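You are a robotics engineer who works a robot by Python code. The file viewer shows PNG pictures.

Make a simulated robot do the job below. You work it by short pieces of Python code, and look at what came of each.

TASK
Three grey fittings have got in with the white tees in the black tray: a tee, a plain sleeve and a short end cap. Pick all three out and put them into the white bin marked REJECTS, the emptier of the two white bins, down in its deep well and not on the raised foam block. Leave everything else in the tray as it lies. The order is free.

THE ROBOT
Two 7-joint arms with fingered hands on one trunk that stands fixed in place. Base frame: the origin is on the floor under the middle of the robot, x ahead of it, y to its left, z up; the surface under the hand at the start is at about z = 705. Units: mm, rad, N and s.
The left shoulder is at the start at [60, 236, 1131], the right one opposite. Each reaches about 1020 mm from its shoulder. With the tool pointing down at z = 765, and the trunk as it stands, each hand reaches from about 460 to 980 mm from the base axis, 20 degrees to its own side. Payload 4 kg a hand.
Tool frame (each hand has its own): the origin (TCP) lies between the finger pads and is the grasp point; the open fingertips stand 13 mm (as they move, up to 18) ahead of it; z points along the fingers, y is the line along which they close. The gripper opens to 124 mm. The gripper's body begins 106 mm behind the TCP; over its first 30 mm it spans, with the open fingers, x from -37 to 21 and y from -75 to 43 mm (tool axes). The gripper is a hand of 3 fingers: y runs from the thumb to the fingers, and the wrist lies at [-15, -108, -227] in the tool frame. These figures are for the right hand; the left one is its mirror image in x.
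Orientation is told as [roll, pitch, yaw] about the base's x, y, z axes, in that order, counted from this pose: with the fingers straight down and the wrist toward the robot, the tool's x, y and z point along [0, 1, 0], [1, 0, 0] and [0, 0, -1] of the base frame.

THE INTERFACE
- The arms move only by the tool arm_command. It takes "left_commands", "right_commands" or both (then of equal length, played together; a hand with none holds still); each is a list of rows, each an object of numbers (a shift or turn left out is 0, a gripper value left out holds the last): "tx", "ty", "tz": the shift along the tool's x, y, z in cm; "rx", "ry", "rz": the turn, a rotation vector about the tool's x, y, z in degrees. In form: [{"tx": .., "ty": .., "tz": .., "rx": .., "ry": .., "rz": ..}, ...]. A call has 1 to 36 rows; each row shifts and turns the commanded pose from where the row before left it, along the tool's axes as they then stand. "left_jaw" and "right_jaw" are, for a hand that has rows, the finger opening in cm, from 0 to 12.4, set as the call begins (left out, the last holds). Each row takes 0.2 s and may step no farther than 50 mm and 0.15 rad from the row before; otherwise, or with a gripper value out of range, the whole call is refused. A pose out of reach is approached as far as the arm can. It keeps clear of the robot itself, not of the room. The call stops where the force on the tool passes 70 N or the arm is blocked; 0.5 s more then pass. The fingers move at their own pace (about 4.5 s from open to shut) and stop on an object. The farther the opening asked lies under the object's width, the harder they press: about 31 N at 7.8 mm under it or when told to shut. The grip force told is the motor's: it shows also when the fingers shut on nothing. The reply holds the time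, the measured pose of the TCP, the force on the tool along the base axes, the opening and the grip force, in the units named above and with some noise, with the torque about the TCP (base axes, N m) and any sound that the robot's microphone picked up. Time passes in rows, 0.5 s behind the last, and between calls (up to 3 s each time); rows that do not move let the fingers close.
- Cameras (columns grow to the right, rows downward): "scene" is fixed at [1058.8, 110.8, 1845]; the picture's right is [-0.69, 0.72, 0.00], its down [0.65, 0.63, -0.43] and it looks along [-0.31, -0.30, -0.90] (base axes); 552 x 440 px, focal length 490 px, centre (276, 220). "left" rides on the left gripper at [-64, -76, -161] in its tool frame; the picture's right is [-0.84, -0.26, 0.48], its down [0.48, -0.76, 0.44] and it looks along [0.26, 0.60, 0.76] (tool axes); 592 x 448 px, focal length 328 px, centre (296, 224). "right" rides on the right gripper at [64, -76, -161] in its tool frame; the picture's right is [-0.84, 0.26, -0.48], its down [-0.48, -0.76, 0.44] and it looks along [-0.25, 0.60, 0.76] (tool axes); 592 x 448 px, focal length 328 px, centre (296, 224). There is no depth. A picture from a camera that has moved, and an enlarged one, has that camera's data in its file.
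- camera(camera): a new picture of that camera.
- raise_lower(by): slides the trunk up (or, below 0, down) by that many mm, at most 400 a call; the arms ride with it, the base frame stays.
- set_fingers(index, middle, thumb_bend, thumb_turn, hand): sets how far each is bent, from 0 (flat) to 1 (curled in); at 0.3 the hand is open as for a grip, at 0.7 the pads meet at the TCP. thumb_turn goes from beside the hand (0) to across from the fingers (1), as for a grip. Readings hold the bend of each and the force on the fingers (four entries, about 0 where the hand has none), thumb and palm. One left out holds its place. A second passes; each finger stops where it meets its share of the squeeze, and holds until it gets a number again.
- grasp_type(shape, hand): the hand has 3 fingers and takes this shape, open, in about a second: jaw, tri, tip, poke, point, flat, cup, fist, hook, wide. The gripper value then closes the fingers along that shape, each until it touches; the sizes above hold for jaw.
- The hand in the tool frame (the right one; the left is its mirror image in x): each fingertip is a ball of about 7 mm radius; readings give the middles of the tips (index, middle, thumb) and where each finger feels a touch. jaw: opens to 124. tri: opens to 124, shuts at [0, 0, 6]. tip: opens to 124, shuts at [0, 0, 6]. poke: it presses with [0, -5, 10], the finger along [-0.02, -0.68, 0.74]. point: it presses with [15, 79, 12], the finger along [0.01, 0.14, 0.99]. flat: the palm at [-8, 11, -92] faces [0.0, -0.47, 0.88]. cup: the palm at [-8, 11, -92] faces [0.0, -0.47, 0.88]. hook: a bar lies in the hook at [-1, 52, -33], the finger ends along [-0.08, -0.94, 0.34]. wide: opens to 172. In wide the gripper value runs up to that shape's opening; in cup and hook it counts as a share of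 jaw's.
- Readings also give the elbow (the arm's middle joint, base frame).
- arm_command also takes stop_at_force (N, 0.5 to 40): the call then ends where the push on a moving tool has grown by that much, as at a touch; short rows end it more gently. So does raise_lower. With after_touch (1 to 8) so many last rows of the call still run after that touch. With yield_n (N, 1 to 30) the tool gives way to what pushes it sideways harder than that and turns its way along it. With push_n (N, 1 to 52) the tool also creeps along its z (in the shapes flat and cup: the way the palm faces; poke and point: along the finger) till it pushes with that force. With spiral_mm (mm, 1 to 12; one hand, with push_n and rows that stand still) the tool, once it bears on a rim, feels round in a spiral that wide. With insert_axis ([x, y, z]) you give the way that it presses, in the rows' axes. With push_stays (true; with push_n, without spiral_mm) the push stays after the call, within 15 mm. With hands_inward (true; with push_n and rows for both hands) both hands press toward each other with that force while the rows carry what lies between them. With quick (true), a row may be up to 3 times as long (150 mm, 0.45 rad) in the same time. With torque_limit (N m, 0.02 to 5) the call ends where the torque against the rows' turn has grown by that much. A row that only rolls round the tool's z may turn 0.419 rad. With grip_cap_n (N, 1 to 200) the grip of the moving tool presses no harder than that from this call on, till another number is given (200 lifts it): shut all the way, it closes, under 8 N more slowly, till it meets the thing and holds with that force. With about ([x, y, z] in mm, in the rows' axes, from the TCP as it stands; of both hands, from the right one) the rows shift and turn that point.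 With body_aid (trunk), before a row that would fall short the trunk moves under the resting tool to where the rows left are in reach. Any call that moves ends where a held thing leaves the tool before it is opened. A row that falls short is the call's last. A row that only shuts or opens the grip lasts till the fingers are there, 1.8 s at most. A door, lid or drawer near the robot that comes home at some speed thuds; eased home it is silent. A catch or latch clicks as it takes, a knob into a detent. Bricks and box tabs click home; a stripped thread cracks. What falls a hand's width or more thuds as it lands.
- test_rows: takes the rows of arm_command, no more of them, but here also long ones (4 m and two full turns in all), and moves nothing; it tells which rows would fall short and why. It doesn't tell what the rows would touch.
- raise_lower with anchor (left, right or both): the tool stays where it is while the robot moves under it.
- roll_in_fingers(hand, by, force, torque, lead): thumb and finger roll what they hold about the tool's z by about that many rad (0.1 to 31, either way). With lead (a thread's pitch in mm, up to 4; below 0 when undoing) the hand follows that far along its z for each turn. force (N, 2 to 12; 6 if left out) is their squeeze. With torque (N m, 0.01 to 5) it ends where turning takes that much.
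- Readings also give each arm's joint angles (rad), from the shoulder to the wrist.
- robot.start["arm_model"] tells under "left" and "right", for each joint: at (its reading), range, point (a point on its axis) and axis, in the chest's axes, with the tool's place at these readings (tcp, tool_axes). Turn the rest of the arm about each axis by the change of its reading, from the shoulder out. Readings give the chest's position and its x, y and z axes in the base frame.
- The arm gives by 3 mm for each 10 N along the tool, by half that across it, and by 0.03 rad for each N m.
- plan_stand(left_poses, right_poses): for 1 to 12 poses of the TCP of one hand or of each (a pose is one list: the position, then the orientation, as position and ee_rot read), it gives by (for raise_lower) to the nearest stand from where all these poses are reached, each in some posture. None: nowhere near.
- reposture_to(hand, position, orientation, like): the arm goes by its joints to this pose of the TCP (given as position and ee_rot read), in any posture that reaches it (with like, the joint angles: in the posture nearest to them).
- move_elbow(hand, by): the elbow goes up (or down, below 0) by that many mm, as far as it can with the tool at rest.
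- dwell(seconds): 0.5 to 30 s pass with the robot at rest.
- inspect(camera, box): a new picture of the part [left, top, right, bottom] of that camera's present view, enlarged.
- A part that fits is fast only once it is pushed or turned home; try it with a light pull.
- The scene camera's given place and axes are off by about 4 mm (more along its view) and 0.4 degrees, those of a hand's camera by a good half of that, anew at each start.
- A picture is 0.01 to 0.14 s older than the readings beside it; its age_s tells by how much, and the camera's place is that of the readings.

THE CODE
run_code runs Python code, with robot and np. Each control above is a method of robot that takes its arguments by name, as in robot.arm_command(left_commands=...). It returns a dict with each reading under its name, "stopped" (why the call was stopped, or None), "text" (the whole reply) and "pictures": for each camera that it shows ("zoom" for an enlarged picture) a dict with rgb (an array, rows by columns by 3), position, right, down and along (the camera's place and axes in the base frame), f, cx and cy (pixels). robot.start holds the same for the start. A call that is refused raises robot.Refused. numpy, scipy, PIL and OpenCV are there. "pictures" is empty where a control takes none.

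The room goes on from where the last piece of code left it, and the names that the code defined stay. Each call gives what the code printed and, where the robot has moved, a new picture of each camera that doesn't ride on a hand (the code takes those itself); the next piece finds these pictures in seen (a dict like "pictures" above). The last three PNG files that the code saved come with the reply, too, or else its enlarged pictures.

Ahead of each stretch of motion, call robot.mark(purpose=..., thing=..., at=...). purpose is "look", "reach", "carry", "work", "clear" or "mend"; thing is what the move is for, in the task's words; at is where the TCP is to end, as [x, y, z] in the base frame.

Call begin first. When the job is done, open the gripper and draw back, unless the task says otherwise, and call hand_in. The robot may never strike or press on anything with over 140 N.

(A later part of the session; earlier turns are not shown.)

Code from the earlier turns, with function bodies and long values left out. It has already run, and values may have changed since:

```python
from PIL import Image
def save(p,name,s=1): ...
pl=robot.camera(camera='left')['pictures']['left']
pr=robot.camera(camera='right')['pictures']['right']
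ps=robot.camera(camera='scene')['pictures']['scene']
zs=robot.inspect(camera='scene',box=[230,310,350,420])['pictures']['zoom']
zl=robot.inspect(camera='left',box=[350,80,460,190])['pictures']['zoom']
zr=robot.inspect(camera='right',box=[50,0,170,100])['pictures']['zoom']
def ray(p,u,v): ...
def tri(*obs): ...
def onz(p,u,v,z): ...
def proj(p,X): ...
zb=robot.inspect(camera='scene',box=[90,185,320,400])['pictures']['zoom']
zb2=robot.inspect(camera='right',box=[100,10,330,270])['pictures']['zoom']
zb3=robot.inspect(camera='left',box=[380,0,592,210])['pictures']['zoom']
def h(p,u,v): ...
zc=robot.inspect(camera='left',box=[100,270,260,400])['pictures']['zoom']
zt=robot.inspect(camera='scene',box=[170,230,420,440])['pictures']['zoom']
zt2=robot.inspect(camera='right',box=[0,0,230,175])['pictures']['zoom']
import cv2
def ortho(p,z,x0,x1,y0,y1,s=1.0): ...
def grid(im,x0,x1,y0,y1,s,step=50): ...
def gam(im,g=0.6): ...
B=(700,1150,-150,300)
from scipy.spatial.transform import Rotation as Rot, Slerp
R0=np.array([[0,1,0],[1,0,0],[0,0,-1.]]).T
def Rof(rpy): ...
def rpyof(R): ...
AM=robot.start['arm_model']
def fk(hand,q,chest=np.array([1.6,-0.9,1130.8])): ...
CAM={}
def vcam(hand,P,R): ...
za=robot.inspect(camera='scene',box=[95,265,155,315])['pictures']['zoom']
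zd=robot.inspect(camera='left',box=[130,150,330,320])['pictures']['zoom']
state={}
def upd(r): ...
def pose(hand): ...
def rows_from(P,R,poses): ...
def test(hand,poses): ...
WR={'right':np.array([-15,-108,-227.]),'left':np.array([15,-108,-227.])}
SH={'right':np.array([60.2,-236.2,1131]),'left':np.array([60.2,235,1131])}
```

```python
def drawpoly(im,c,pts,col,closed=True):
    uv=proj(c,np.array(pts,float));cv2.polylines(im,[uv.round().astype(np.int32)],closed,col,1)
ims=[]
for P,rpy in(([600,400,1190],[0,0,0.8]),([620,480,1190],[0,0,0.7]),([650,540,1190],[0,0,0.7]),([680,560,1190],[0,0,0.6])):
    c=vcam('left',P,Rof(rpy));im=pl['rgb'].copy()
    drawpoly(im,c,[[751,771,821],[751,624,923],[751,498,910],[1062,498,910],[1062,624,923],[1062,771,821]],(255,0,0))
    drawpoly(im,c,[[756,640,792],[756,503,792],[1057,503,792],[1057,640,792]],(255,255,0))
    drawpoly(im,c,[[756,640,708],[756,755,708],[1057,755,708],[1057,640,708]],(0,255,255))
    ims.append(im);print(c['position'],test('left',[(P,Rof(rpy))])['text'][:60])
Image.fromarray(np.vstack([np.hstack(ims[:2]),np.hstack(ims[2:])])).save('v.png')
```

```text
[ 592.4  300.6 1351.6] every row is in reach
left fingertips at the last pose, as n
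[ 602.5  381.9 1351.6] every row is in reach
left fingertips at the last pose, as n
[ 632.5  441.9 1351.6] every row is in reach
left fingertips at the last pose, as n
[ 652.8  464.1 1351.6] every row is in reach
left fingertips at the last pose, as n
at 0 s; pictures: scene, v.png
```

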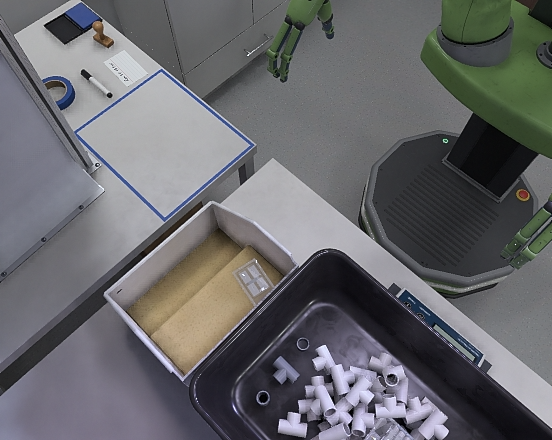

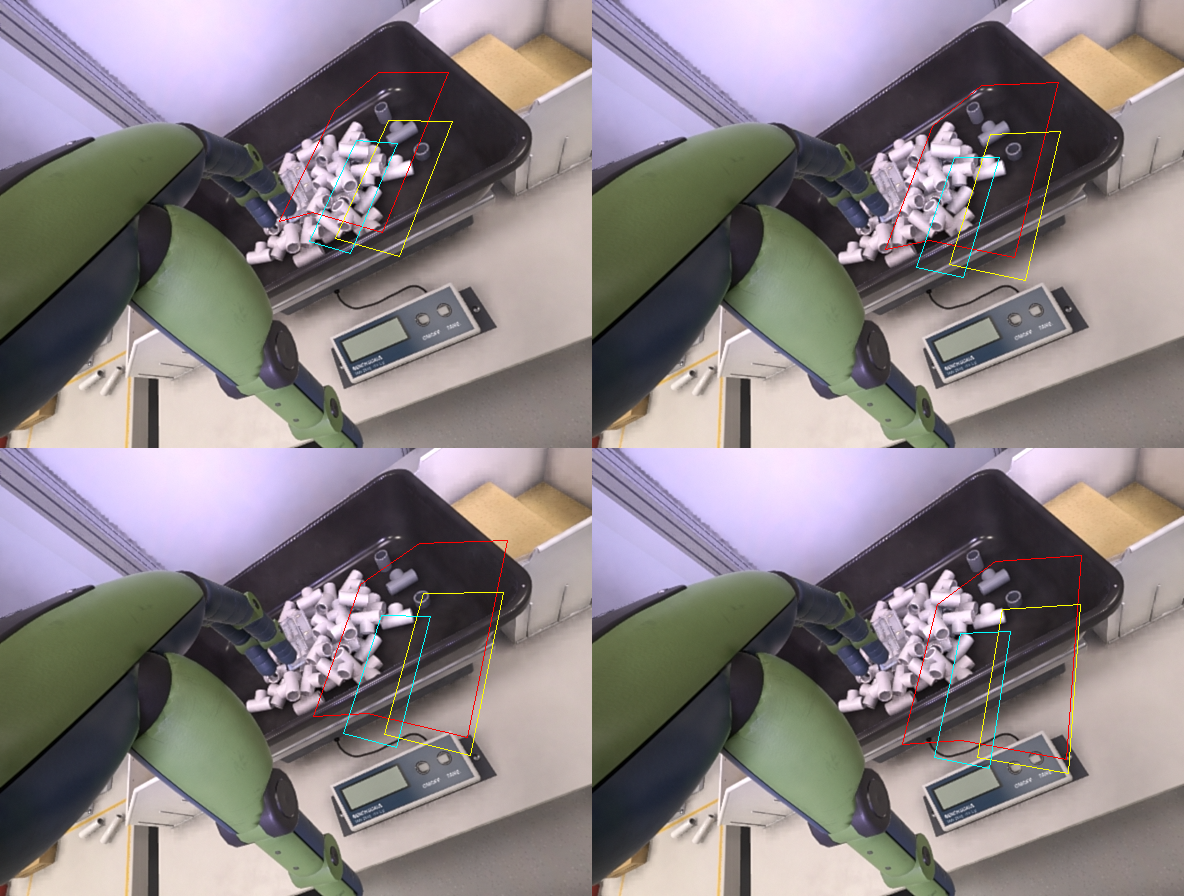

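```python
mask=np.full((448,592),255,np.uint8)
poly=np.array([[0,265],[135,205],[280,182],[380,215],[445,310],[400,342],[310,270],[260,310],[340,360],[410,480],[445,520],[510,600],[545,672],[0,672]])/1.5
cv2.fillPoly(mask,[poly.astype(np.int32)],0)
mask[0]=0;mask[-1]=0;mask[:,0]=0;mask[:,-1]=0
dt=cv2.distanceTransform(mask,cv2.DIST_L2,3)
pts=np.array([[780,760,821],[1062,771,821],[1062,520,850],[770,520,910],[900,640,792],[1007,28,840],[876,13,830],[1007,0,816],[860,-10,816]],float)
res=[]
P0,Rl=pose('left')
rng=np.random.default_rng(0)
for i in range(60000):
    P=np.array([rng.uniform(520,720),rng.uniform(400,640),rng.uniform(1170,1300)]);rpy=[rng.uniform(-.5,.5),rng.uniform(-.3,.5),rng.uniform(-.6,.9)]
    R=Rof(rpy);c=vcam('left',P,R)
    if c['position'][1]<420 or c['position'][0]<580: continue
    uv=proj(c,pts)
    if (uv<0).any() or (uv[:,0]>591).any() or (uv[:,1]>447).any(): continue
    m=dt[uv[:,1].astype(int),uv[:,0].astype(int)].min()
    if m>4: res.append((np.linalg.norm(P-P0)+300*Rot.from_matrix(Rl.T@R).magnitude(),m,P,np.round(rpy,2).tolist(),c['position']))
res.sort(key=lambda a:a[0])
for r in res[:8]: print(r)
```

```text
(np.float64(509.33418154575963), np.float32(5.4772), array([ 677.3,  558.4, 1292.2]), [-0.01, 0.24, -0.22], array([ 628. ,  506.3, 1468. ]))
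(np.float64(585.4466370856363), np.float32(5.73), array([ 681.5,  636.7, 1284.3]), [-0.05, 0.06, -0.33], array([ 600.7,  606.1, 1453.3]))
(np.float64(603.3460941584765), np.float32(5.4772), array([ 611.9,  472.9, 1268.9]), [-0.47, 0.31, 0.73], array([ 585.5,  471.7, 1456.9]))
(np.float64(604.4026563199832), np.float32(6.685), array([ 592.3,  590.2, 1227. ]), [-0.37, 0.47, 0.15], array([ 603.6,  591.1, 1416.6]))
(np.float64(627.1339630928849), np.float32(4.1079), array([ 604.5,  541.2, 1275.5]), [-0.47, 0.33, 0.54], array([ 582.5,  547.5, 1464. ]))
(np.float64(652.090358846066), np.float32(9.1708), array([ 610.6,  562.1, 1282.8]), [-0.46, 0.45, 0.46], array([ 610.2,  578.2, 1472. ]))
(np.float64(656.7309787687527), np.float32(5.0629), array([ 627.8,  618. , 1243.4]), [-0.43, 0.49, 0.18], array([ 639.1,  630.4, 1432.5]))
(np.float64(664.0866414950636), np.float32(10.1258), array([ 599.2,  604.3, 1290.1]), [-0.45, 0.46, 0.29], array([ 603.7,  619.8, 1479.3]))
at 0 s; pictures: none, as the robot has not moved
```

```python
gx,gy=np.meshgrid(np.linspace(770,1045,8),np.linspace(515,745,8));gx=gx.ravel();gy=gy.ravel()
G=np.stack([gx,gy,np.where(gy<640,805,725)],-1)
def visfrac(c):
    o=c['position'];ok=np.ones(len(G),bool)
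    t=(751-o[0])/(G[:,0]-o[0]);Q=o+t[:,None]*(G-o)
    ok&=~((Q[:,1]>498)&(Q[:,2]<np.minimum(923,821+(771-Q[:,1])*.7)))
    if o[1]<485:
        t=(485-o[1])/(G[:,1]-o[1]);Q=o+t[:,None]*(G-o);ok&=~((Q[:,0]>710)&(Q[:,2]<943))
    t=(640-o[1])/(G[:,1]-o[1]);Q=o+t[:,None]*(G-o);ok&=~((G[:,1]>640)&(Q[:,2]<792))
    return (ok&vis(c,G)).mean()
def vis(c,X):
    uv=proj(c,X);ins=(uv[:,0]>0)&(uv[:,0]<591)&(uv[:,1]>0)&(uv[:,1]<447)
    u=np.clip(uv[:,0],0,591).astype(int);v=np.clip(uv[:,1],0,447).astype(int)
    return ins&(dt[v,u]>4)
need=np.array([[1007,28,840],[876,13,830],[790,-30,1000],[715,-55,943],[715,-55,990]],float)
res=[]
for i in range(80000):
    P=np.array([rng.uniform(450,720),rng.uniform(200,640),rng.uniform(1120,1230)]);rpy=[rng.uniform(-.6,.5),rng.uniform(-.3,.6),rng.uniform(-.8,.9)]
    R=Rof(rpy);c=vcam('left',P,R)
    if not vis(c,need).all(): continue
    f=visfrac(c)
    if f>0.15: res.append((round(np.linalg.norm(P-P0)+300*Rot.from_matrix(Rl.T@R).magnitude()),round(f,2),P,np.round(rpy,2).tolist(),c['position']))
res.sort(key=lambda a:-a[1])
for r in res[:8]: print(r)
for P,rpy in(([600,400,1190],[0,0,0.7]),([620,480,1190],[0,0,0.6]),([650,540,1190],[0,0,0.4]),([680,580,1190],[0,0,0.3]),([700,600,1190],[0,0,0.25])):
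    print(P,rpy,visfrac(vcam('left',P,Rof(rpy))))
```

```text
(535, np.float64(0.67), array([ 681.7,  304.6, 1228.6]), [-0.37, 0.6, 0.86], array([ 705.2,  329.4, 1415.4]))
(559, np.float64(0.66), array([ 526. ,  378.1, 1221.7]), [-0.6, 0.56, 0.72], array([ 520.3,  423.4, 1406.1]))
(540, np.float64(0.66), array([ 708.5,  291.1, 1186.6]), [-0.43, 0.58, 0.84], array([ 722.2,  320.2, 1373.8]))
(600, np.float64(0.66), array([ 653.5,  394.5, 1221.4]), [-0.59, 0.59, 0.74], array([ 650.6,  442.9, 1405. ]))
(437, np.float64(0.64), array([ 524.4,  383.9, 1215. ]), [-0.45, 0.55, 0.18], array([ 546.1,  401.7, 1402.8]))
(507, np.float64(0.64), array([ 665.2,  301.2, 1205.9]), [-0.4, 0.57, 0.82], array([ 681.3,  325.3, 1393.5]))
(505, np.float64(0.64), array([ 679.5,  261.9, 1215.2]), [-0.4, 0.56, 0.87], array([ 694.1,  284.8, 1403.2]))
(473, np.float64(0.62), array([ 452.9,  406.1, 1224.2]), [-0.58, 0.44, 0.03], array([ 455.5,  441.2, 1410.8]))
[600, 400, 1190] [0, 0, 0.7] 0.515625
[620, 480, 1190] [0, 0, 0.6] 0.609375
[650, 540, 1190] [0, 0, 0.4] 0.734375
[680, 580, 1190] [0, 0, 0.3] 0.765625
[700, 600, 1190] [0, 0, 0.25] 0.765625
at 0 s; pictures: none, as the robot has not moved
```

```python
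cmd={h_:pose(h_) for h_ in('left','right')}
def line(P,R,P2,R2,step=40,rstep=0.12,ease=True,nmin=1):
    P=np.array(P,float);P2=np.array(P2,float)
    ang=Rot.from_matrix(R.T@R2).magnitude();k=1.3 if ease else 1
    n=max(nmin,int(np.ceil(max(np.linalg.norm(P2-P)/step,ang/rstep)*k)))
    sl=Slerp([0,1],Rot.from_matrix([R,R2]));out=[]
    for i in range(1,n+1):
        s=i/n
        if ease: s=0.4*s+0.6*(3*s*s-2*s**3)
        out.append((P+(P2-P)*s,sl(min(s,1)).as_matrix()))
    return out
def show(r,hand):
    print('t',r.get('t'),'stopped:',r['stopped'])
    for k in('position','ee_rot','force','gripper_width','grasp_force','bend','finger forces','fingertips','joint angles','elbow'):
        print(' ',k,r.get(hand+'_'+k))
    print('  chest',r.get('chest position'))
    for k in r:
        if k not in robot.start and k!='pictures': print('  +',k,r[k])
def run(hand,poses,jaw=None,**kw):
    P,R=cmd[hand];a={hand+'_commands':rows_from(P,R,poses)}
    if jaw is not None:a[hand+'_jaw']=jaw/10
    r=upd(robot.arm_command(**a,**kw))
    cmd[hand]=(np.array(poses[-1][0],float),poses[-1][1]) if not r['stopped'] else pose(hand)
    show(r,hand);return r
PL,RL=np.array([535,385,1215.]),Rof([-0.45,0.55,0.2])
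path=line(*cmd['left'],PL,RL)
t=test('left',path)['text'];print(t)
c=vcam('left',PL,RL);print(vis(c,need),visfrac(c))
if t.startswith('every'):
    robot.mark(purpose='look',thing='the two white bins',at=PL.tolist())
    r=run('left',path)
    pl2=robot.camera(camera='left')['pictures']['left'];save(pl2,'l.png',2)
```

```text
every row is in reach
left fingertips at the last pose, as now bent (base frame): [[591.0, 387.0, 1179.0], [585.0, 402.0, 1173.0], [474.0, 372.0, 1251.0]]
[ True  True  True  True False] 0.625
t 3.0 stopped: None
  position [532.5, 384.8, 1215.5]
  ee_rot [-0.449, 0.549, 0.196]
  force [0.0, -0.4, 0.0]
  gripper_width 123.8
  grasp_force 0.1
  bend [0.3, 0.3, 0.3, 0.98]
  finger forces [0.1, 0.0, 0.0, 0.1, 0.0, 0.1]
  fingertips [[-8.1, 68.7, 5.3], [8.8, 69.1, 5.3], [0.2, -68.9, 2.1]]
  joint angles [0.113, 0.178, -0.213, 1.511, 0.082, 1.255, 0.08]
  elbow [163.9, 388.2, 1486.4]
  chest [1.5, 0.8, 1131.7]
  + left joints allow a turn about the tool's z of [1.92, -1.571]
at 3 s; pictures: scene, l.png
```

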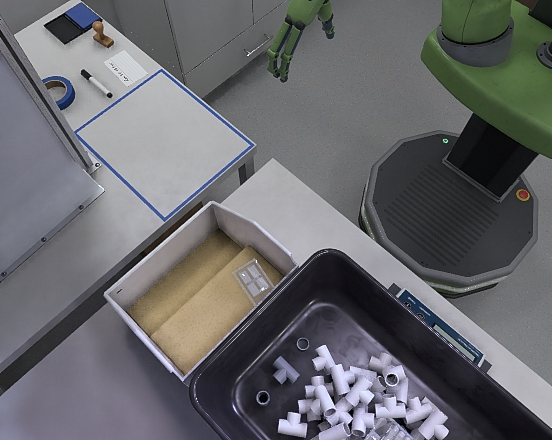

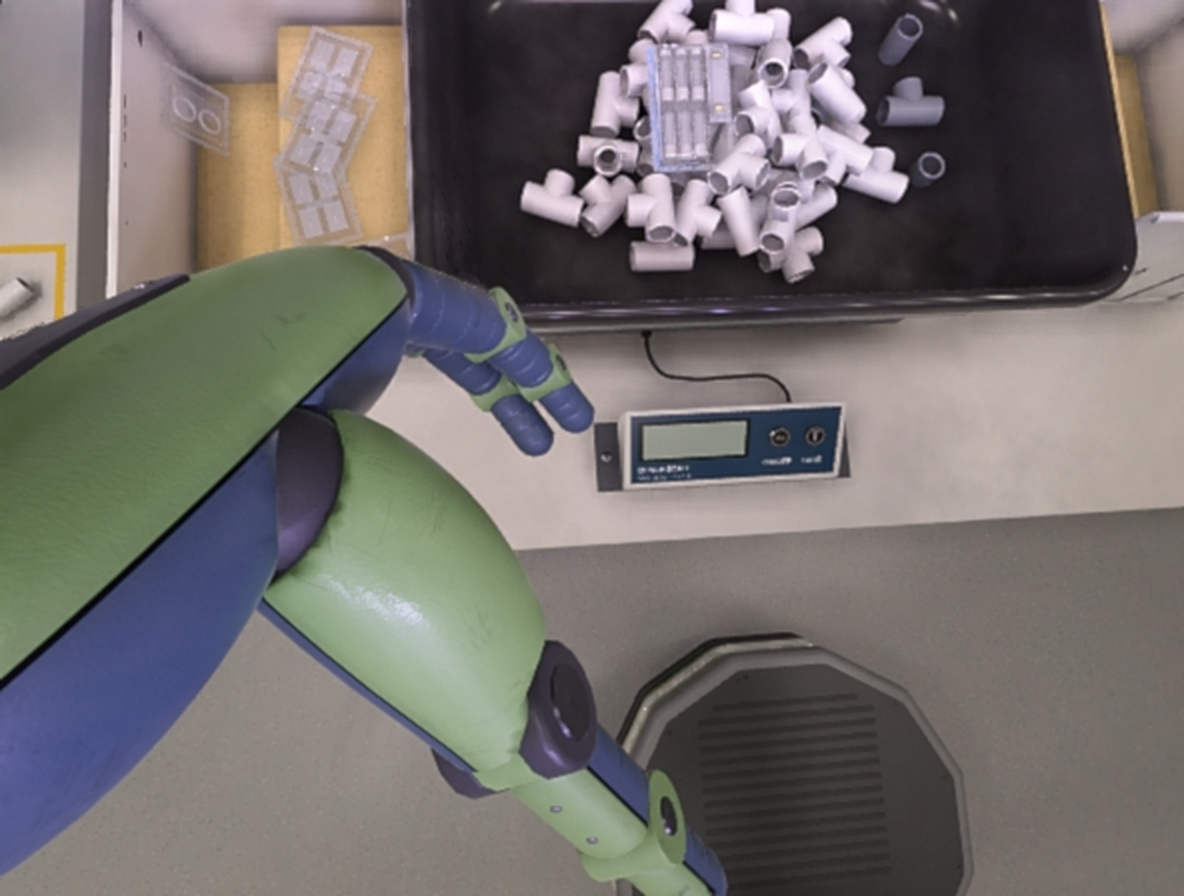

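```python
from math import comb
def bez(ctrl,R,R2,step=42,rstep=0.12,rspan=(0,1),e0=True,e1=True,nmin=1):
    C=np.array(ctrl,float);m=len(C)-1;ts=np.linspace(0,1,400)
    Q=sum(comb(m,i)*(ts**i*(1-ts)**(m-i))[:,None]*C[i] for i in range(m+1))
    L=np.r_[0,np.cumsum(np.linalg.norm(np.diff(Q,axis=0),axis=1))]
    ang=Rot.from_matrix(R.T@R2).magnitude()
    n=max(nmin,int(np.ceil(1.3*max(L[-1]/step,ang/rstep/(rspan[1]-rspan[0])))))
    sl=Slerp([0,1],Rot.from_matrix([R,R2]));out=[]
    for i in range(1,n+1):
        s=i/n;s=0.4*s+0.6*(3*s*s-2*s**3)
        P=np.array([np.interp(s*L[-1],L,Q[:,k]) for k in range(3)])
        out.append((P,sl(float(np.clip((s-rspan[0])/(rspan[1]-rspan[0]),0,1))).as_matrix()))
    return out
zl2=robot.inspect(camera='left',box=[400,0,520,105])['pictures']['zoom'];save(zl2,'zl2.png')
P,R=cmd['right'];Rc=Rof([0,0,0])
path=bez([P,[760,-90,1130],[876,13,1080],[876,13,900]],R,Rc)
print(np.array([p for p,_ in path]))
t=test('right',path)['text'];print(t)
if t.startswith('every'):
    robot.mark(purpose='reach',thing='grey end cap',at=[876,13,836])
    r=run('right',path,jaw=44)
    pr2=robot.camera(camera='right')['pictures']['right'];save(pr2,'r.png',2)
    pl3=robot.camera(camera='left')['pictures']['left'];save(pl3,'l.png',2)
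```

```text
[[ 532.9 -307.3 1140.8]
 [ 548.2 -292.7 1139.9]
 [ 566.9 -274.9 1138.6]
 [ 588.6 -254.2 1136.8]
 [ 612.8 -231.2 1134.3]
 [ 639.1 -206.3 1130.9]
 [ 667.  -180.  1126.2]
 [ 696.  -152.8 1120.1]
 [ 725.4 -125.3 1111.9]
 [ 754.7  -98.  1101.1]
 [ 783.1  -71.7 1087. ]
 [ 809.4  -47.5 1068.8]
 [ 832.4  -26.5 1046. ]
 [ 850.5  -10.  1019.2]
 [ 863.     1.3  990.3]
 [ 870.5    8.   962. ]
 [ 874.2   11.4  936.7]
 [ 875.7   12.7  915.7]
 [ 876.    13.   900. ]]
every row is in reach
right fingertips at the last pose, as now bent (base frame): [[945.0, 22.0, 896.0], [945.0, 5.0, 896.0], [807.0, 14.0, 899.0]]
t 8.2 stopped: None
  position [876.5, 13.1, 901.6]
  ee_rot [0.0, 0.001, 0.001]
  force [0.5, 0.0, 0.6]
  gripper_width 43.4
  grasp_force 0.0
  bend [0.56, 0.56, 0.56, 1.0]
  finger forces [0.0, 0.0, 0.1, 0.0, 0.0, 0.0]
  fingertips [[7.1, 28.8, 5.8], [-9.1, 29.1, 4.7], [0.3, -28.8, 7.1]]
  joint angles [-0.257, 1.319, 0.122, 0.754, -0.949, 0.688, 0.777]
  elbow [443.0, -154.9, 1222.2]
  chest [3.4, 1.2, 1131.6]
  + right joints allow a turn about the tool's z of [0.524, -0.873]
at 8 s; pictures: scene, zl2.png, r.png, l.png
```

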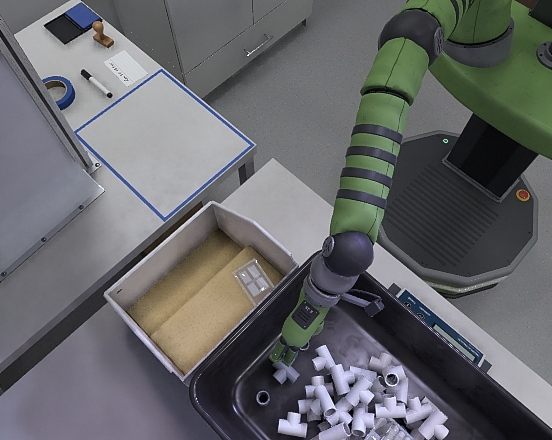

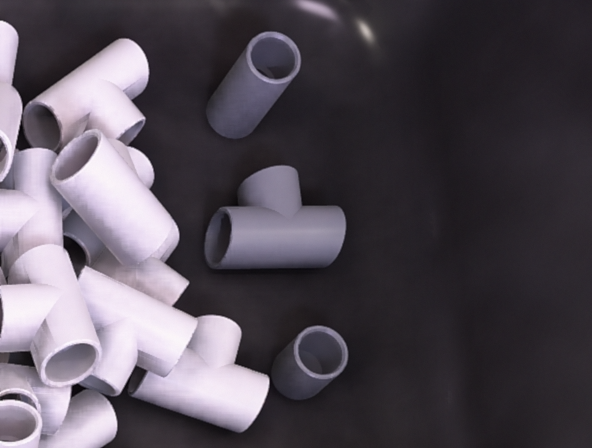

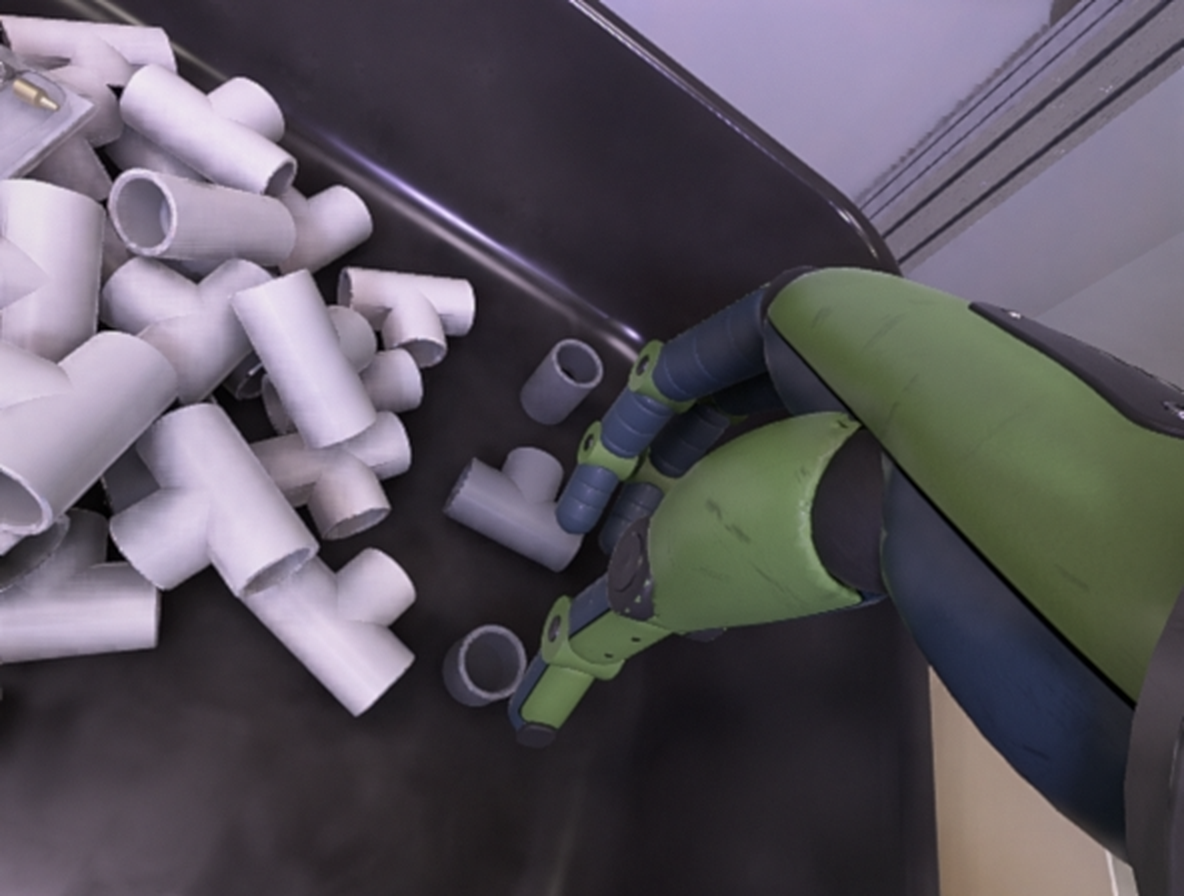

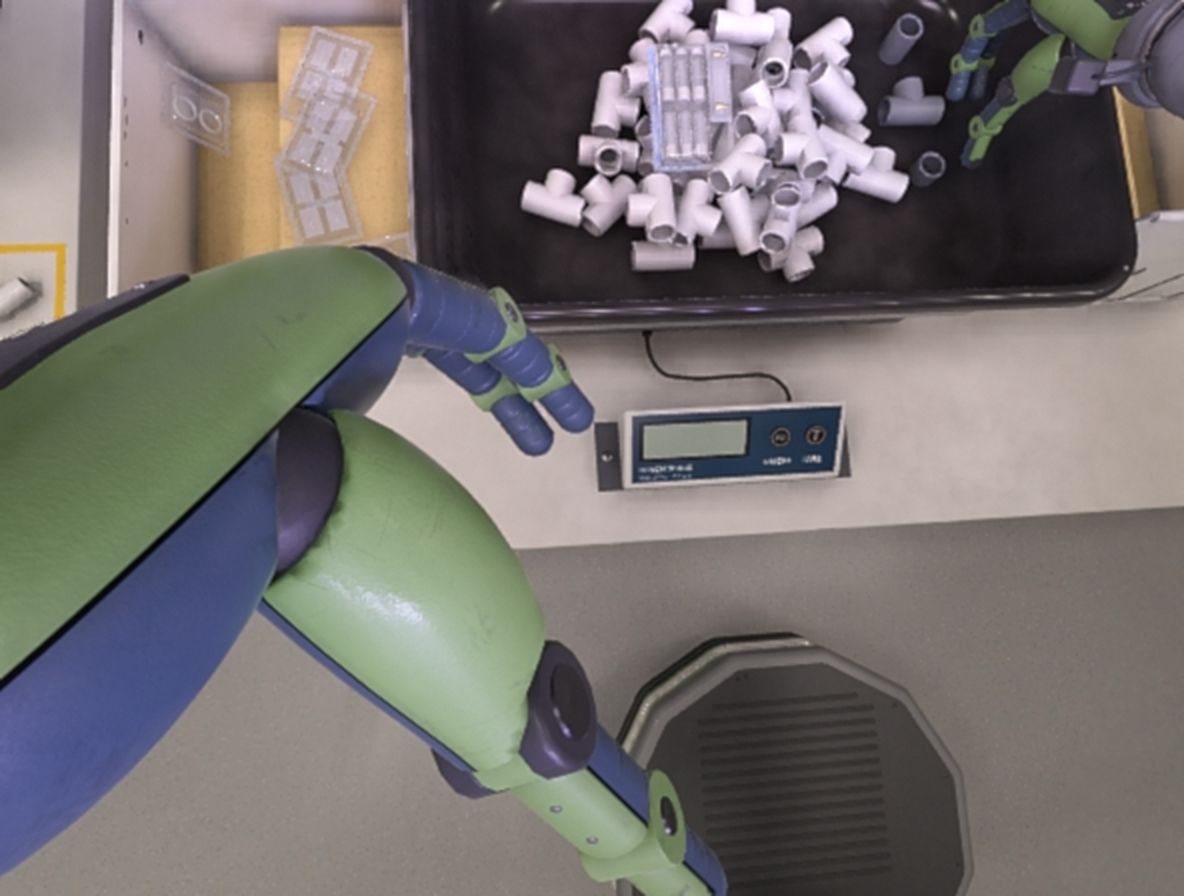

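```python
zr2=robot.inspect(camera='right',box=[190,155,350,385])['pictures']['zoom']
zl3=robot.inspect(camera='left',box=[420,0,540,100])['pictures']['zoom']
zs3=robot.inspect(camera='scene',box=[240,150,420,420])['pictures']['zoom']
def tips(hand):
    P,R=pose(hand);return P+np.array(state[hand+'_fingertips'])@R.T
def overlay(p,pts,name,s=2,rad=None,circles=()):
    im=cv2.resize(gam(p['rgb'],0.75),None,fx=s,fy=s,interpolation=cv2.INTER_CUBIC)
    for X in pts:
        uv=proj(p,X)*s;d=(np.array(X)-p['position'])@p['along']
        cv2.circle(im,tuple(int(round(a)) for a in uv),max(2,int((rad or 0)*p['f']*s/d)),(255,0,0),1)
    for C,r_ in circles:
        a=np.linspace(0,2*np.pi,40);Q=np.array(C)+r_*np.stack([np.cos(a),np.sin(a),0*a],-1)
        cv2.polylines(im,[(proj(p,Q)*s).round().astype(np.int32)],True,(0,255,0),1)
    Image.fromarray(im).save(name)
print('sleeve top',tri((zs,167.5,349),(zl,198,110),(zr,378.5,121),(zl2,274,57),h(pr2,578,364)))
print('cap top',tri((zs,328,135.5),(zl,362.5,280),(zr,215.5,325),(zl2,321,352),h(pr2,492,662)))
print('cap top hands',tri((zl,362.5,280),(zr,215.5,325),(zl2,321,352),h(pr2,492,662)))
print('cap top right',tri((zr,215.5,325),h(pr2,492,662)),'left',tri((zl,362.5,280),(zl2,321,352)))
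print('sl top right',tri((zr,378.5,121),h(pr2,578,364)),'left',tri((zl,198,110),(zl2,274,57)))
cs=[([876.5,13.4,835],13),([876.5,13.4,816],13),([1007,28,851],13),([1007,28,816],13)]
for p,n in((zr2,'a.png'),(zl3,'b.png'),(zs3,'c.png')): overlay(p,tips('right'),n,rad=7,circles=cs)
```

```text
sleeve top (array([1006.5,   27.3,  851.2]), [1.8, 5.0, 2.2, 0.8, 3.3])
cap top (array([875.1,  12.4, 836. ]), [1.7, 4.6, 1.4, 0.5, 3.5])
cap top hands (array([874.4,  13. , 836.9]), [4.3, 1.9, 0.7, 3.4])
cap top right (array([872. ,  10.6, 837.7]), [0.3, 0.3]) left (array([871.1,  18.1, 844.4]), [0.1, 0.1])
sl top right (array([1001.4,   25.3,  853.6]), [0.9, 0.9]) left (array([1000.5,   32.9,  859.9]), [0.1, 0.1])
at 8 s; pictures: a.png, b.png, c.png
```

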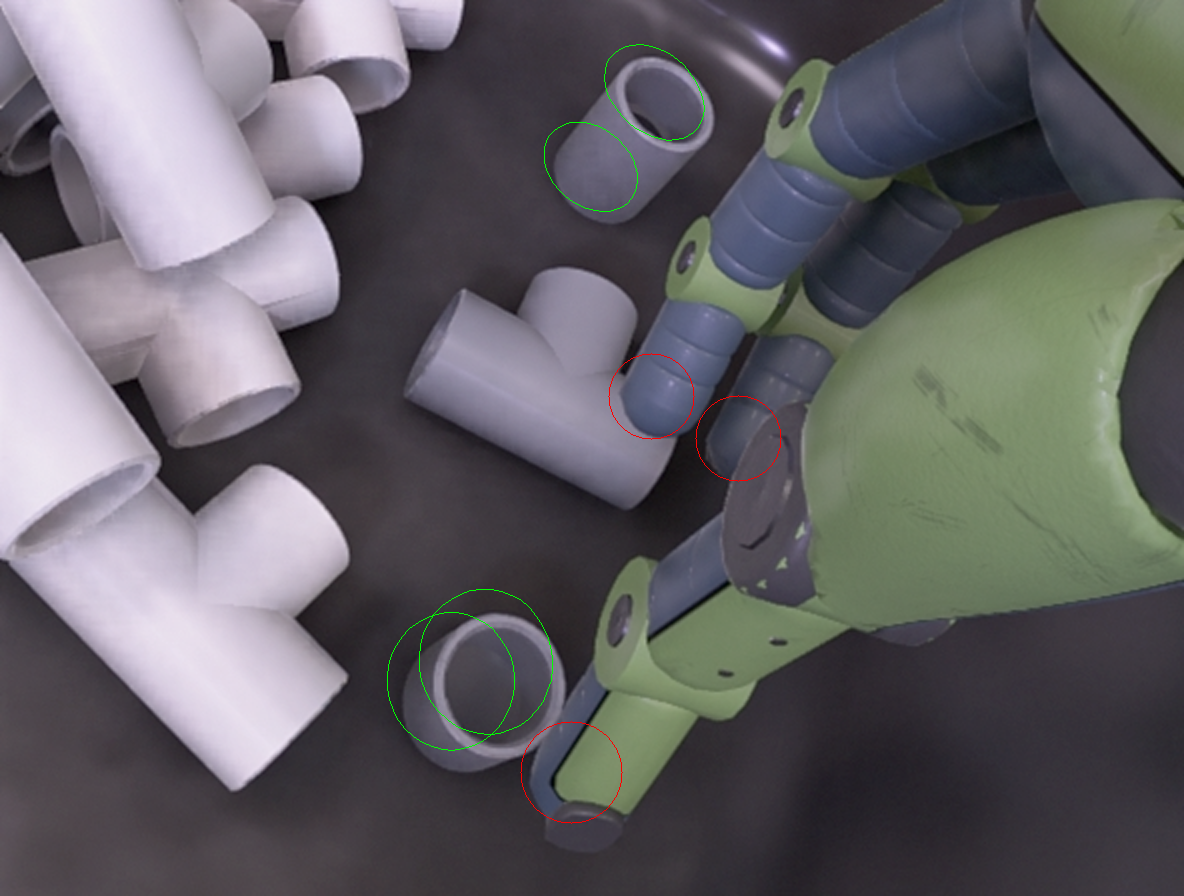

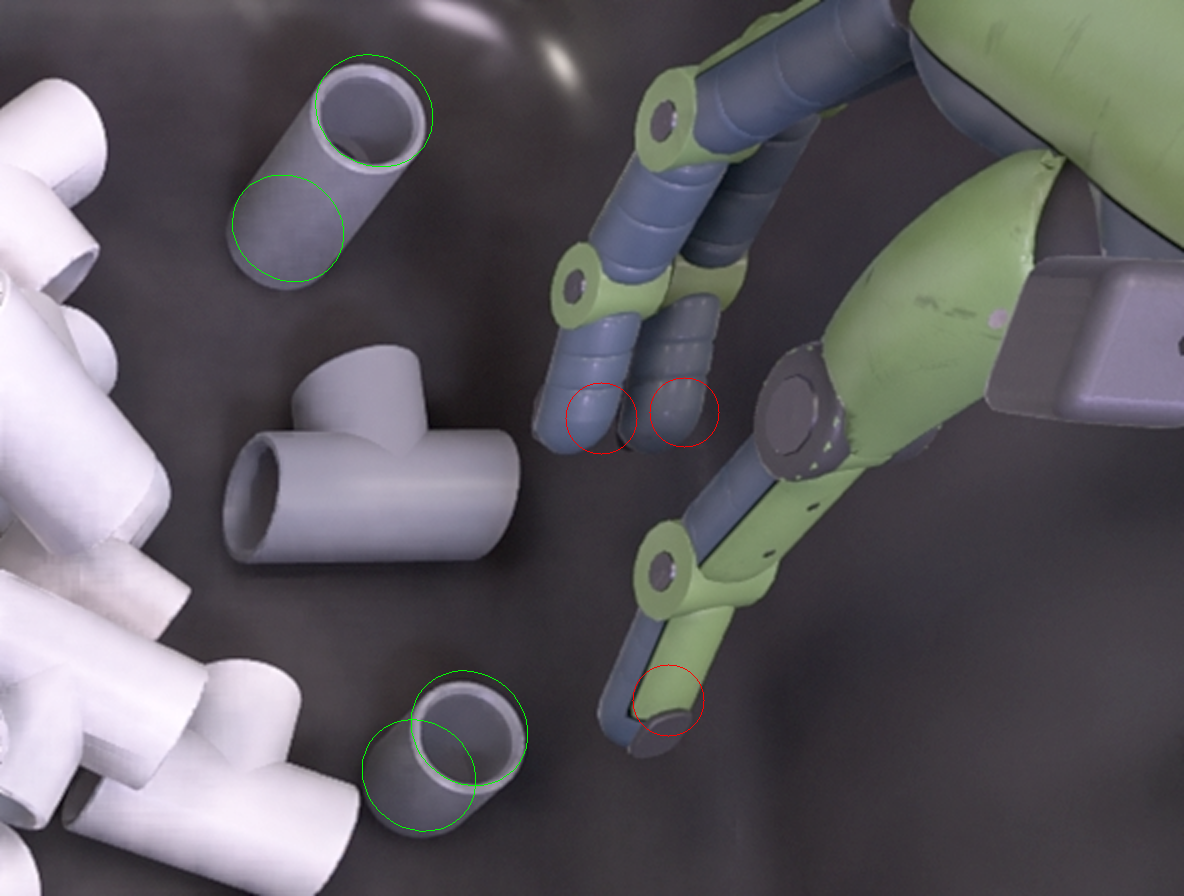

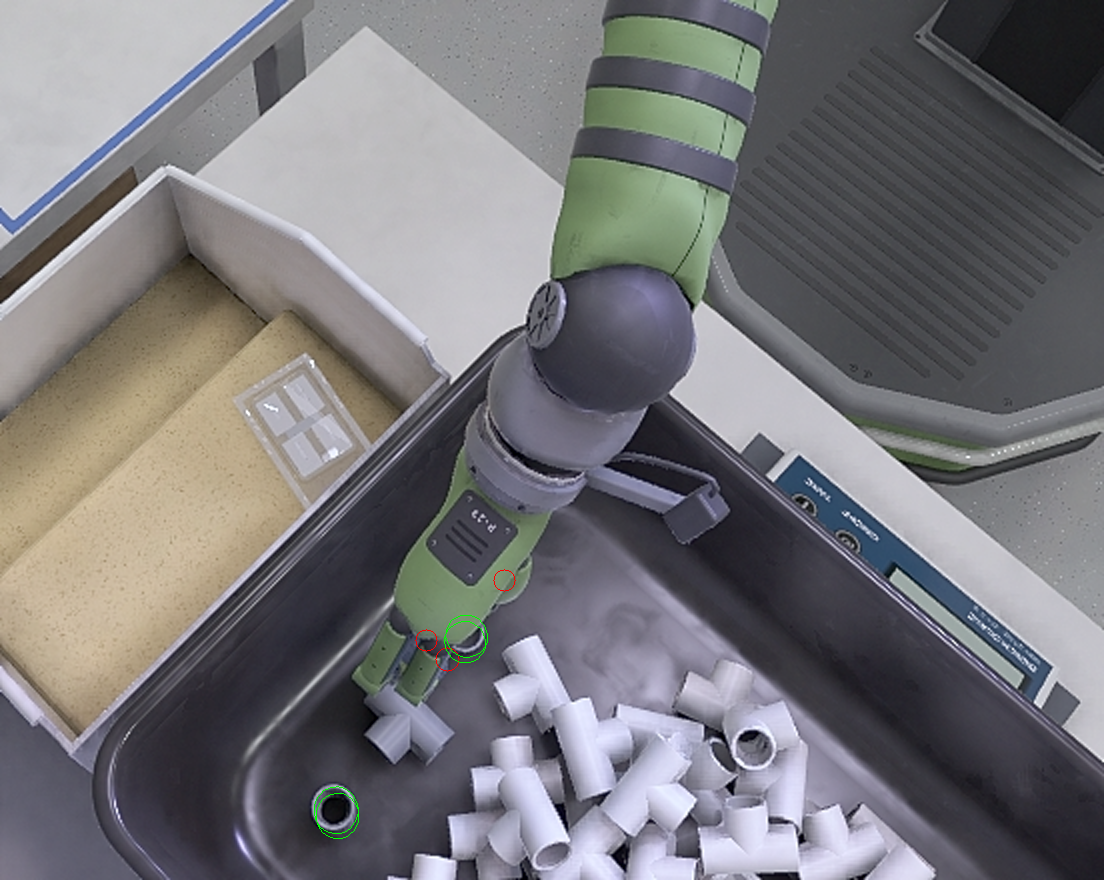

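```python
from scipy.optimize import least_squares
T=tips('right')
OBS={
'sl':[('s',zs,167.5,349),('l',zl,198,110),('r',zr,378.5,121),('l',zl2,274,57),('r',)+h(zr2,664,104),('l',)+h(zl3,370,119)],
'cap':[('s',zs,328,135.5),('l',zl,362.5,280),('r',zr,215.5,325),('l',zl2,321,352),('r',)+h(zr2,500,686),('l',)+h(zl3,470,738)],
'teeR':[('s',zs,223,201),('l',zl,337,189),('r',zr,351,291)],
'teeL':[('s',zs,299,278),('l',zl,232,252),('l',)+h(zl3,253,497),('r',)+h(zr2,435,343)],
'b1':[('s',)+h(zb,580,68),('r',)+h(zb2,770,762)],
'b2':[('s',)+h(zb,143,443),('r',)+h(zb2,912,411)],
'b3':[('s',)+h(zb,903,285),('r',)+h(zb2,338,360),('l',)+h(zb3,953,433)],
'b4':[('s',)+h(zb,416,762),('r',)+h(zb2,637,52),('l',)+h(zb3,457,45)],
'b5':[('s',)+h(zb,934,328),('r',)+h(zb2,281,349)],
'b6':[('s',)+h(zb,464,801),('r',)+h(zb2,592,50)],
'well':[('s',)+h(zb,232,514),('r',)+h(zb2,817,505),('l',)+h(zb3,977,145)],
'foam':[('s',)+h(zb,330,615),('r',)+h(zb2,724,340),('l',)+h(zb3,745,144)],
}
KN=[(T[0],('r',)+h(zr2,660,397)),(T[0],('l',)+h(zl3,571,420)),(T[1],('l',)+h(zl3,657,417))]
def corr(p,e):
    M=np.array([p['right'],p['down'],p['along']]).T;M2=M@Rot.from_rotvec(e[3:]).as_matrix()
    q=dict(p);q['position']=p['position']+M@e[:3];q['right'],q['down'],q['along']=M2.T;return q
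def bundle():
    names=list(OBS);X0=np.array([tri(*[o[1:] for o in OBS[n]])[0] for n in names])
    def f(x):
        E=dict(zip('slr',x[:18].reshape(3,6)));X=x[18:].reshape(-1,3);r=[]
        def e(Xp,o,sig):
            q=corr(o[1],E[o[0]]);d=(Xp-q['position'])@q['along']
            return (proj(q,Xp)-o[2:])/q['f']*d/np.hypot(sig,0.001*d*(o[0]!='s'))
        for n,Xp in zip(names,X):
            for o in OBS[n]: r+=list(e(Xp,o,0.5 if n in('sl','cap') else 3 if n=='foam' else 1.2))
        for Xp,o in KN: r+=list(e(Xp,o,1.2))
        for k in 'slr':
            s=1 if k=='s' else .6
            r+=list(E[k][:3]/(s*np.array([3,3,5])))+list(E[k][3:]/(s*0.007))
        return np.array(r)
    s=least_squares(f,np.r_[np.zeros(18),X0.ravel()]);C=np.linalg.inv(s.jac.T@s.jac);sd=np.sqrt(np.diag(C))[18:].reshape(-1,3)
    print('cost',2*s.cost,len(s.fun)-len(s.x))
    for n,Xp,d in zip(names,s.x[18:].reshape(-1,3),sd): print(n,Xp,d)
    return dict(zip('slr',s.x[:18].reshape(3,6))),dict(zip(names,s.x[18:].reshape(-1,3)))
E,X=bundle();print({k:(v[:3],np.degrees(v[3:]).round(2).tolist()) for k,v in E.items()})
fz=815
cs=[(X['cap'],12.7),([*X['cap'][:2],fz],12.7),(X['sl'],12.7),([*X['sl'][:2],fz],12.7)]
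for p,k,n in((zr2,'r','a.png'),(zl3,'l','b.png'),(zr,'r','c.png')): overlay(corr(p,E[k]),T,n,rad=7,circles=cs)
```

```text
cost 29.959047823032368 48
sl [1000.2   28.7  858.7] [1.4 0.9 1.3]
cap [870.8  14.  843.3] [1.2 0.9 1.3]
teeR [929.9  -2.4 836.2] [1.6 1.1 1.9]
teeL [930.7  50.1 834.9] [1.5 1.1 2. ]
b1 [ 773.8 -361.6  828. ] [1.9 1.8 2.7]
b2 [1082.3 -361.9  830.3] [2.3 1.8 2.5]
b3 [ 774.1 -114.2  927.4] [1.4 1.1 1.7]
b4 [1086.  -115.3  926.6] [1.9 1.2 1.6]
b5 [775.3 -91.5 913.8] [1.6 1.3 2. ]
b6 [1083.2  -91.4  912.2] [1.9 1.3 2. ]
well [1075.8 -346.7  715.2] [2.3 1.7 2.4]
foam [1073.1 -231.5  800.6] [3.2 2.2 3.6]
{'s': (array([ 0.4, -0.2,  4.5]), [0.08, 0.32, -0.1]), 'l': (array([ 2.2, -1.2,  0.3]), [-0.02, 0.14, 0.11]), 'r': (array([-0.9, -1.3, -3.5]), [0.18, -0.06, 0.13])}
at 8 s; pictures: a.png, b.png, c.png
```

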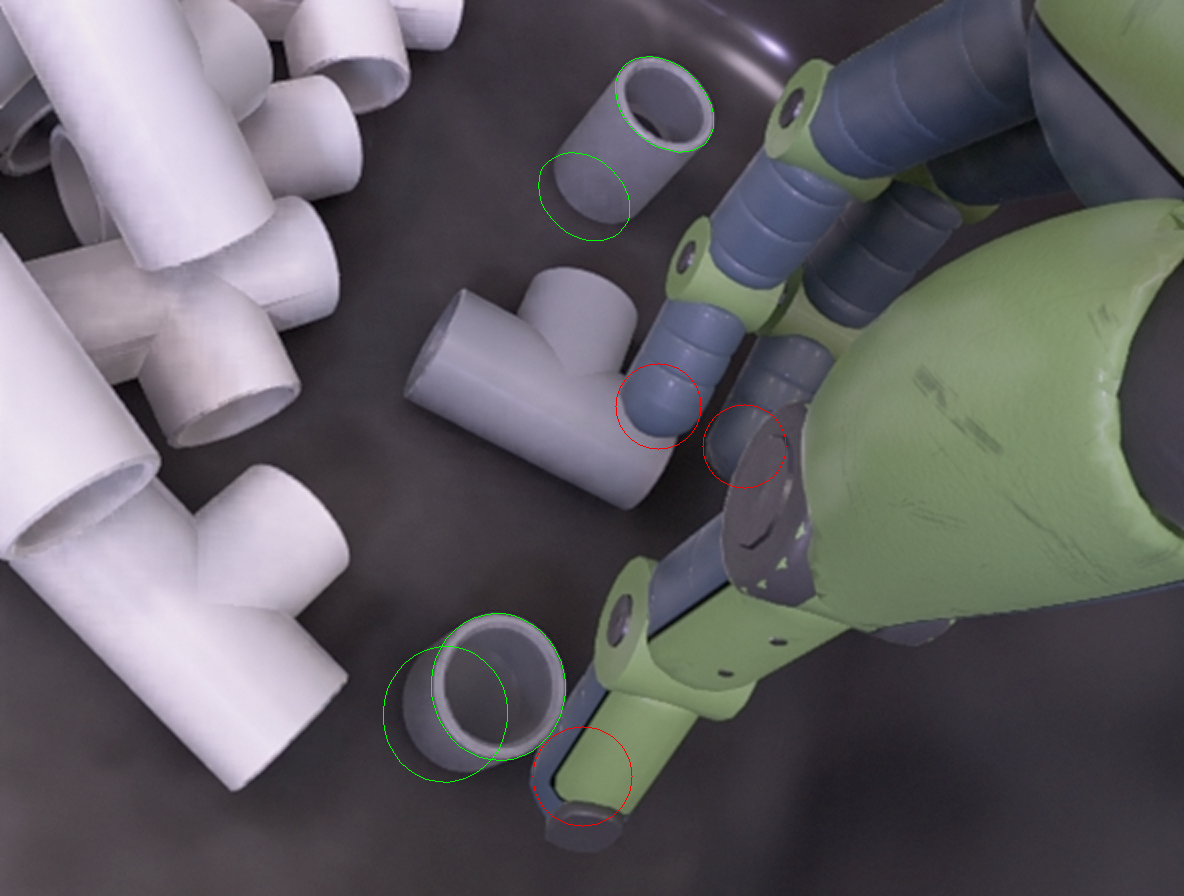

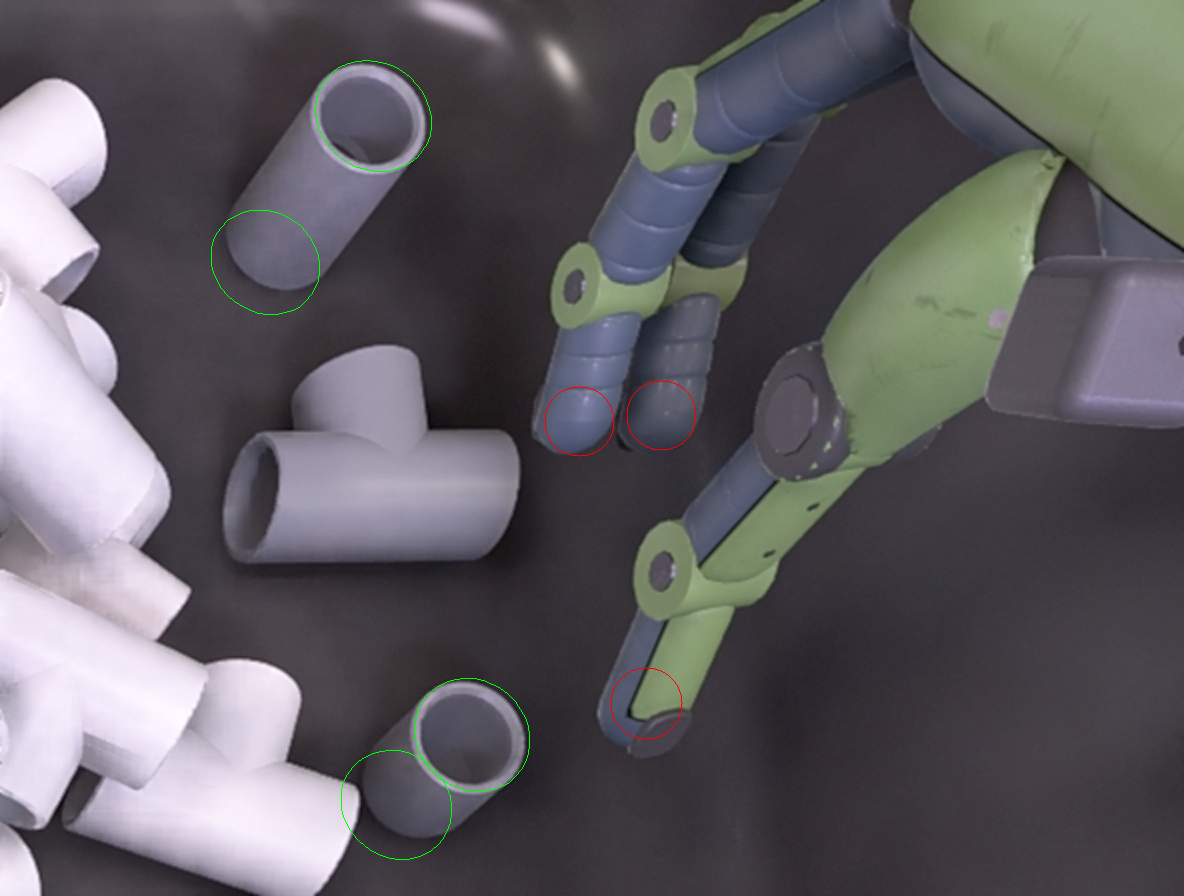

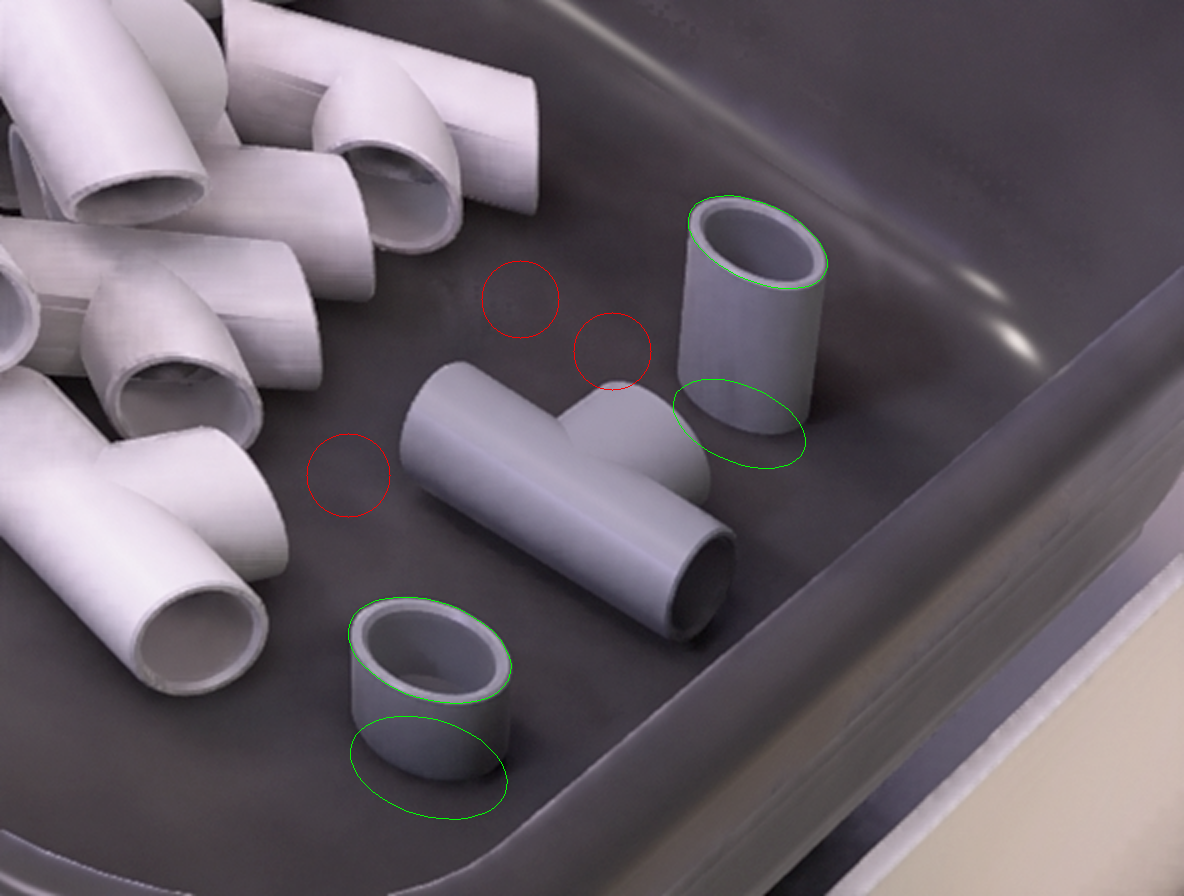

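```python
def sync(hand): cmd[hand]=pose(hand)
sync('right');P,R=cmd['right']
path=bez([P,[871,14,875],[871,14,840.5]],R,Rc,step=16)
r=run('right',path)
z=robot.inspect(camera='right',box=[180,170,380,400])['pictures']['zoom'];overlay(corr(z,E['r']),tips('right'),'a.png',rad=7,circles=[(X['cap'],12.6),(X['sl'],12.6)])
z2=robot.inspect(camera='left',box=[420,30,520,110])['pictures']['zoom'];overlay(corr(z2,E['l']),tips('right'),'b.png',rad=7)
```

```text
t 9.6 stopped: None
  position [871.4, 15.1, 843.8]
  ee_rot [0.0, -0.005, -0.001]
  force [-1.0, 0.3, 5.8]
  gripper_width 43.4
  grasp_force 0.0
  bend [0.56, 0.56, 0.56, 1.0]
  finger forces [0.1, 5.3, 0.0, 0.1, 0.0, 0.0]
  fingertips [[7.1, 28.8, 5.8], [-9.4, 28.0, 3.5], [0.3, -28.8, 7.1]]
  joint angles [-0.255, 1.379, 0.058, 0.784, -0.977, 0.592, 0.862]
  elbow [443.1, -151.7, 1202.8]
  chest [1.3, 1.3, 1130.7]
  + right_touch [None, [-9.0, 52.9, -0.2], None]
  + right joints allow a turn about the tool's z of [0.524, -0.873]
at 10 s; pictures: scene, a.png, b.png
```

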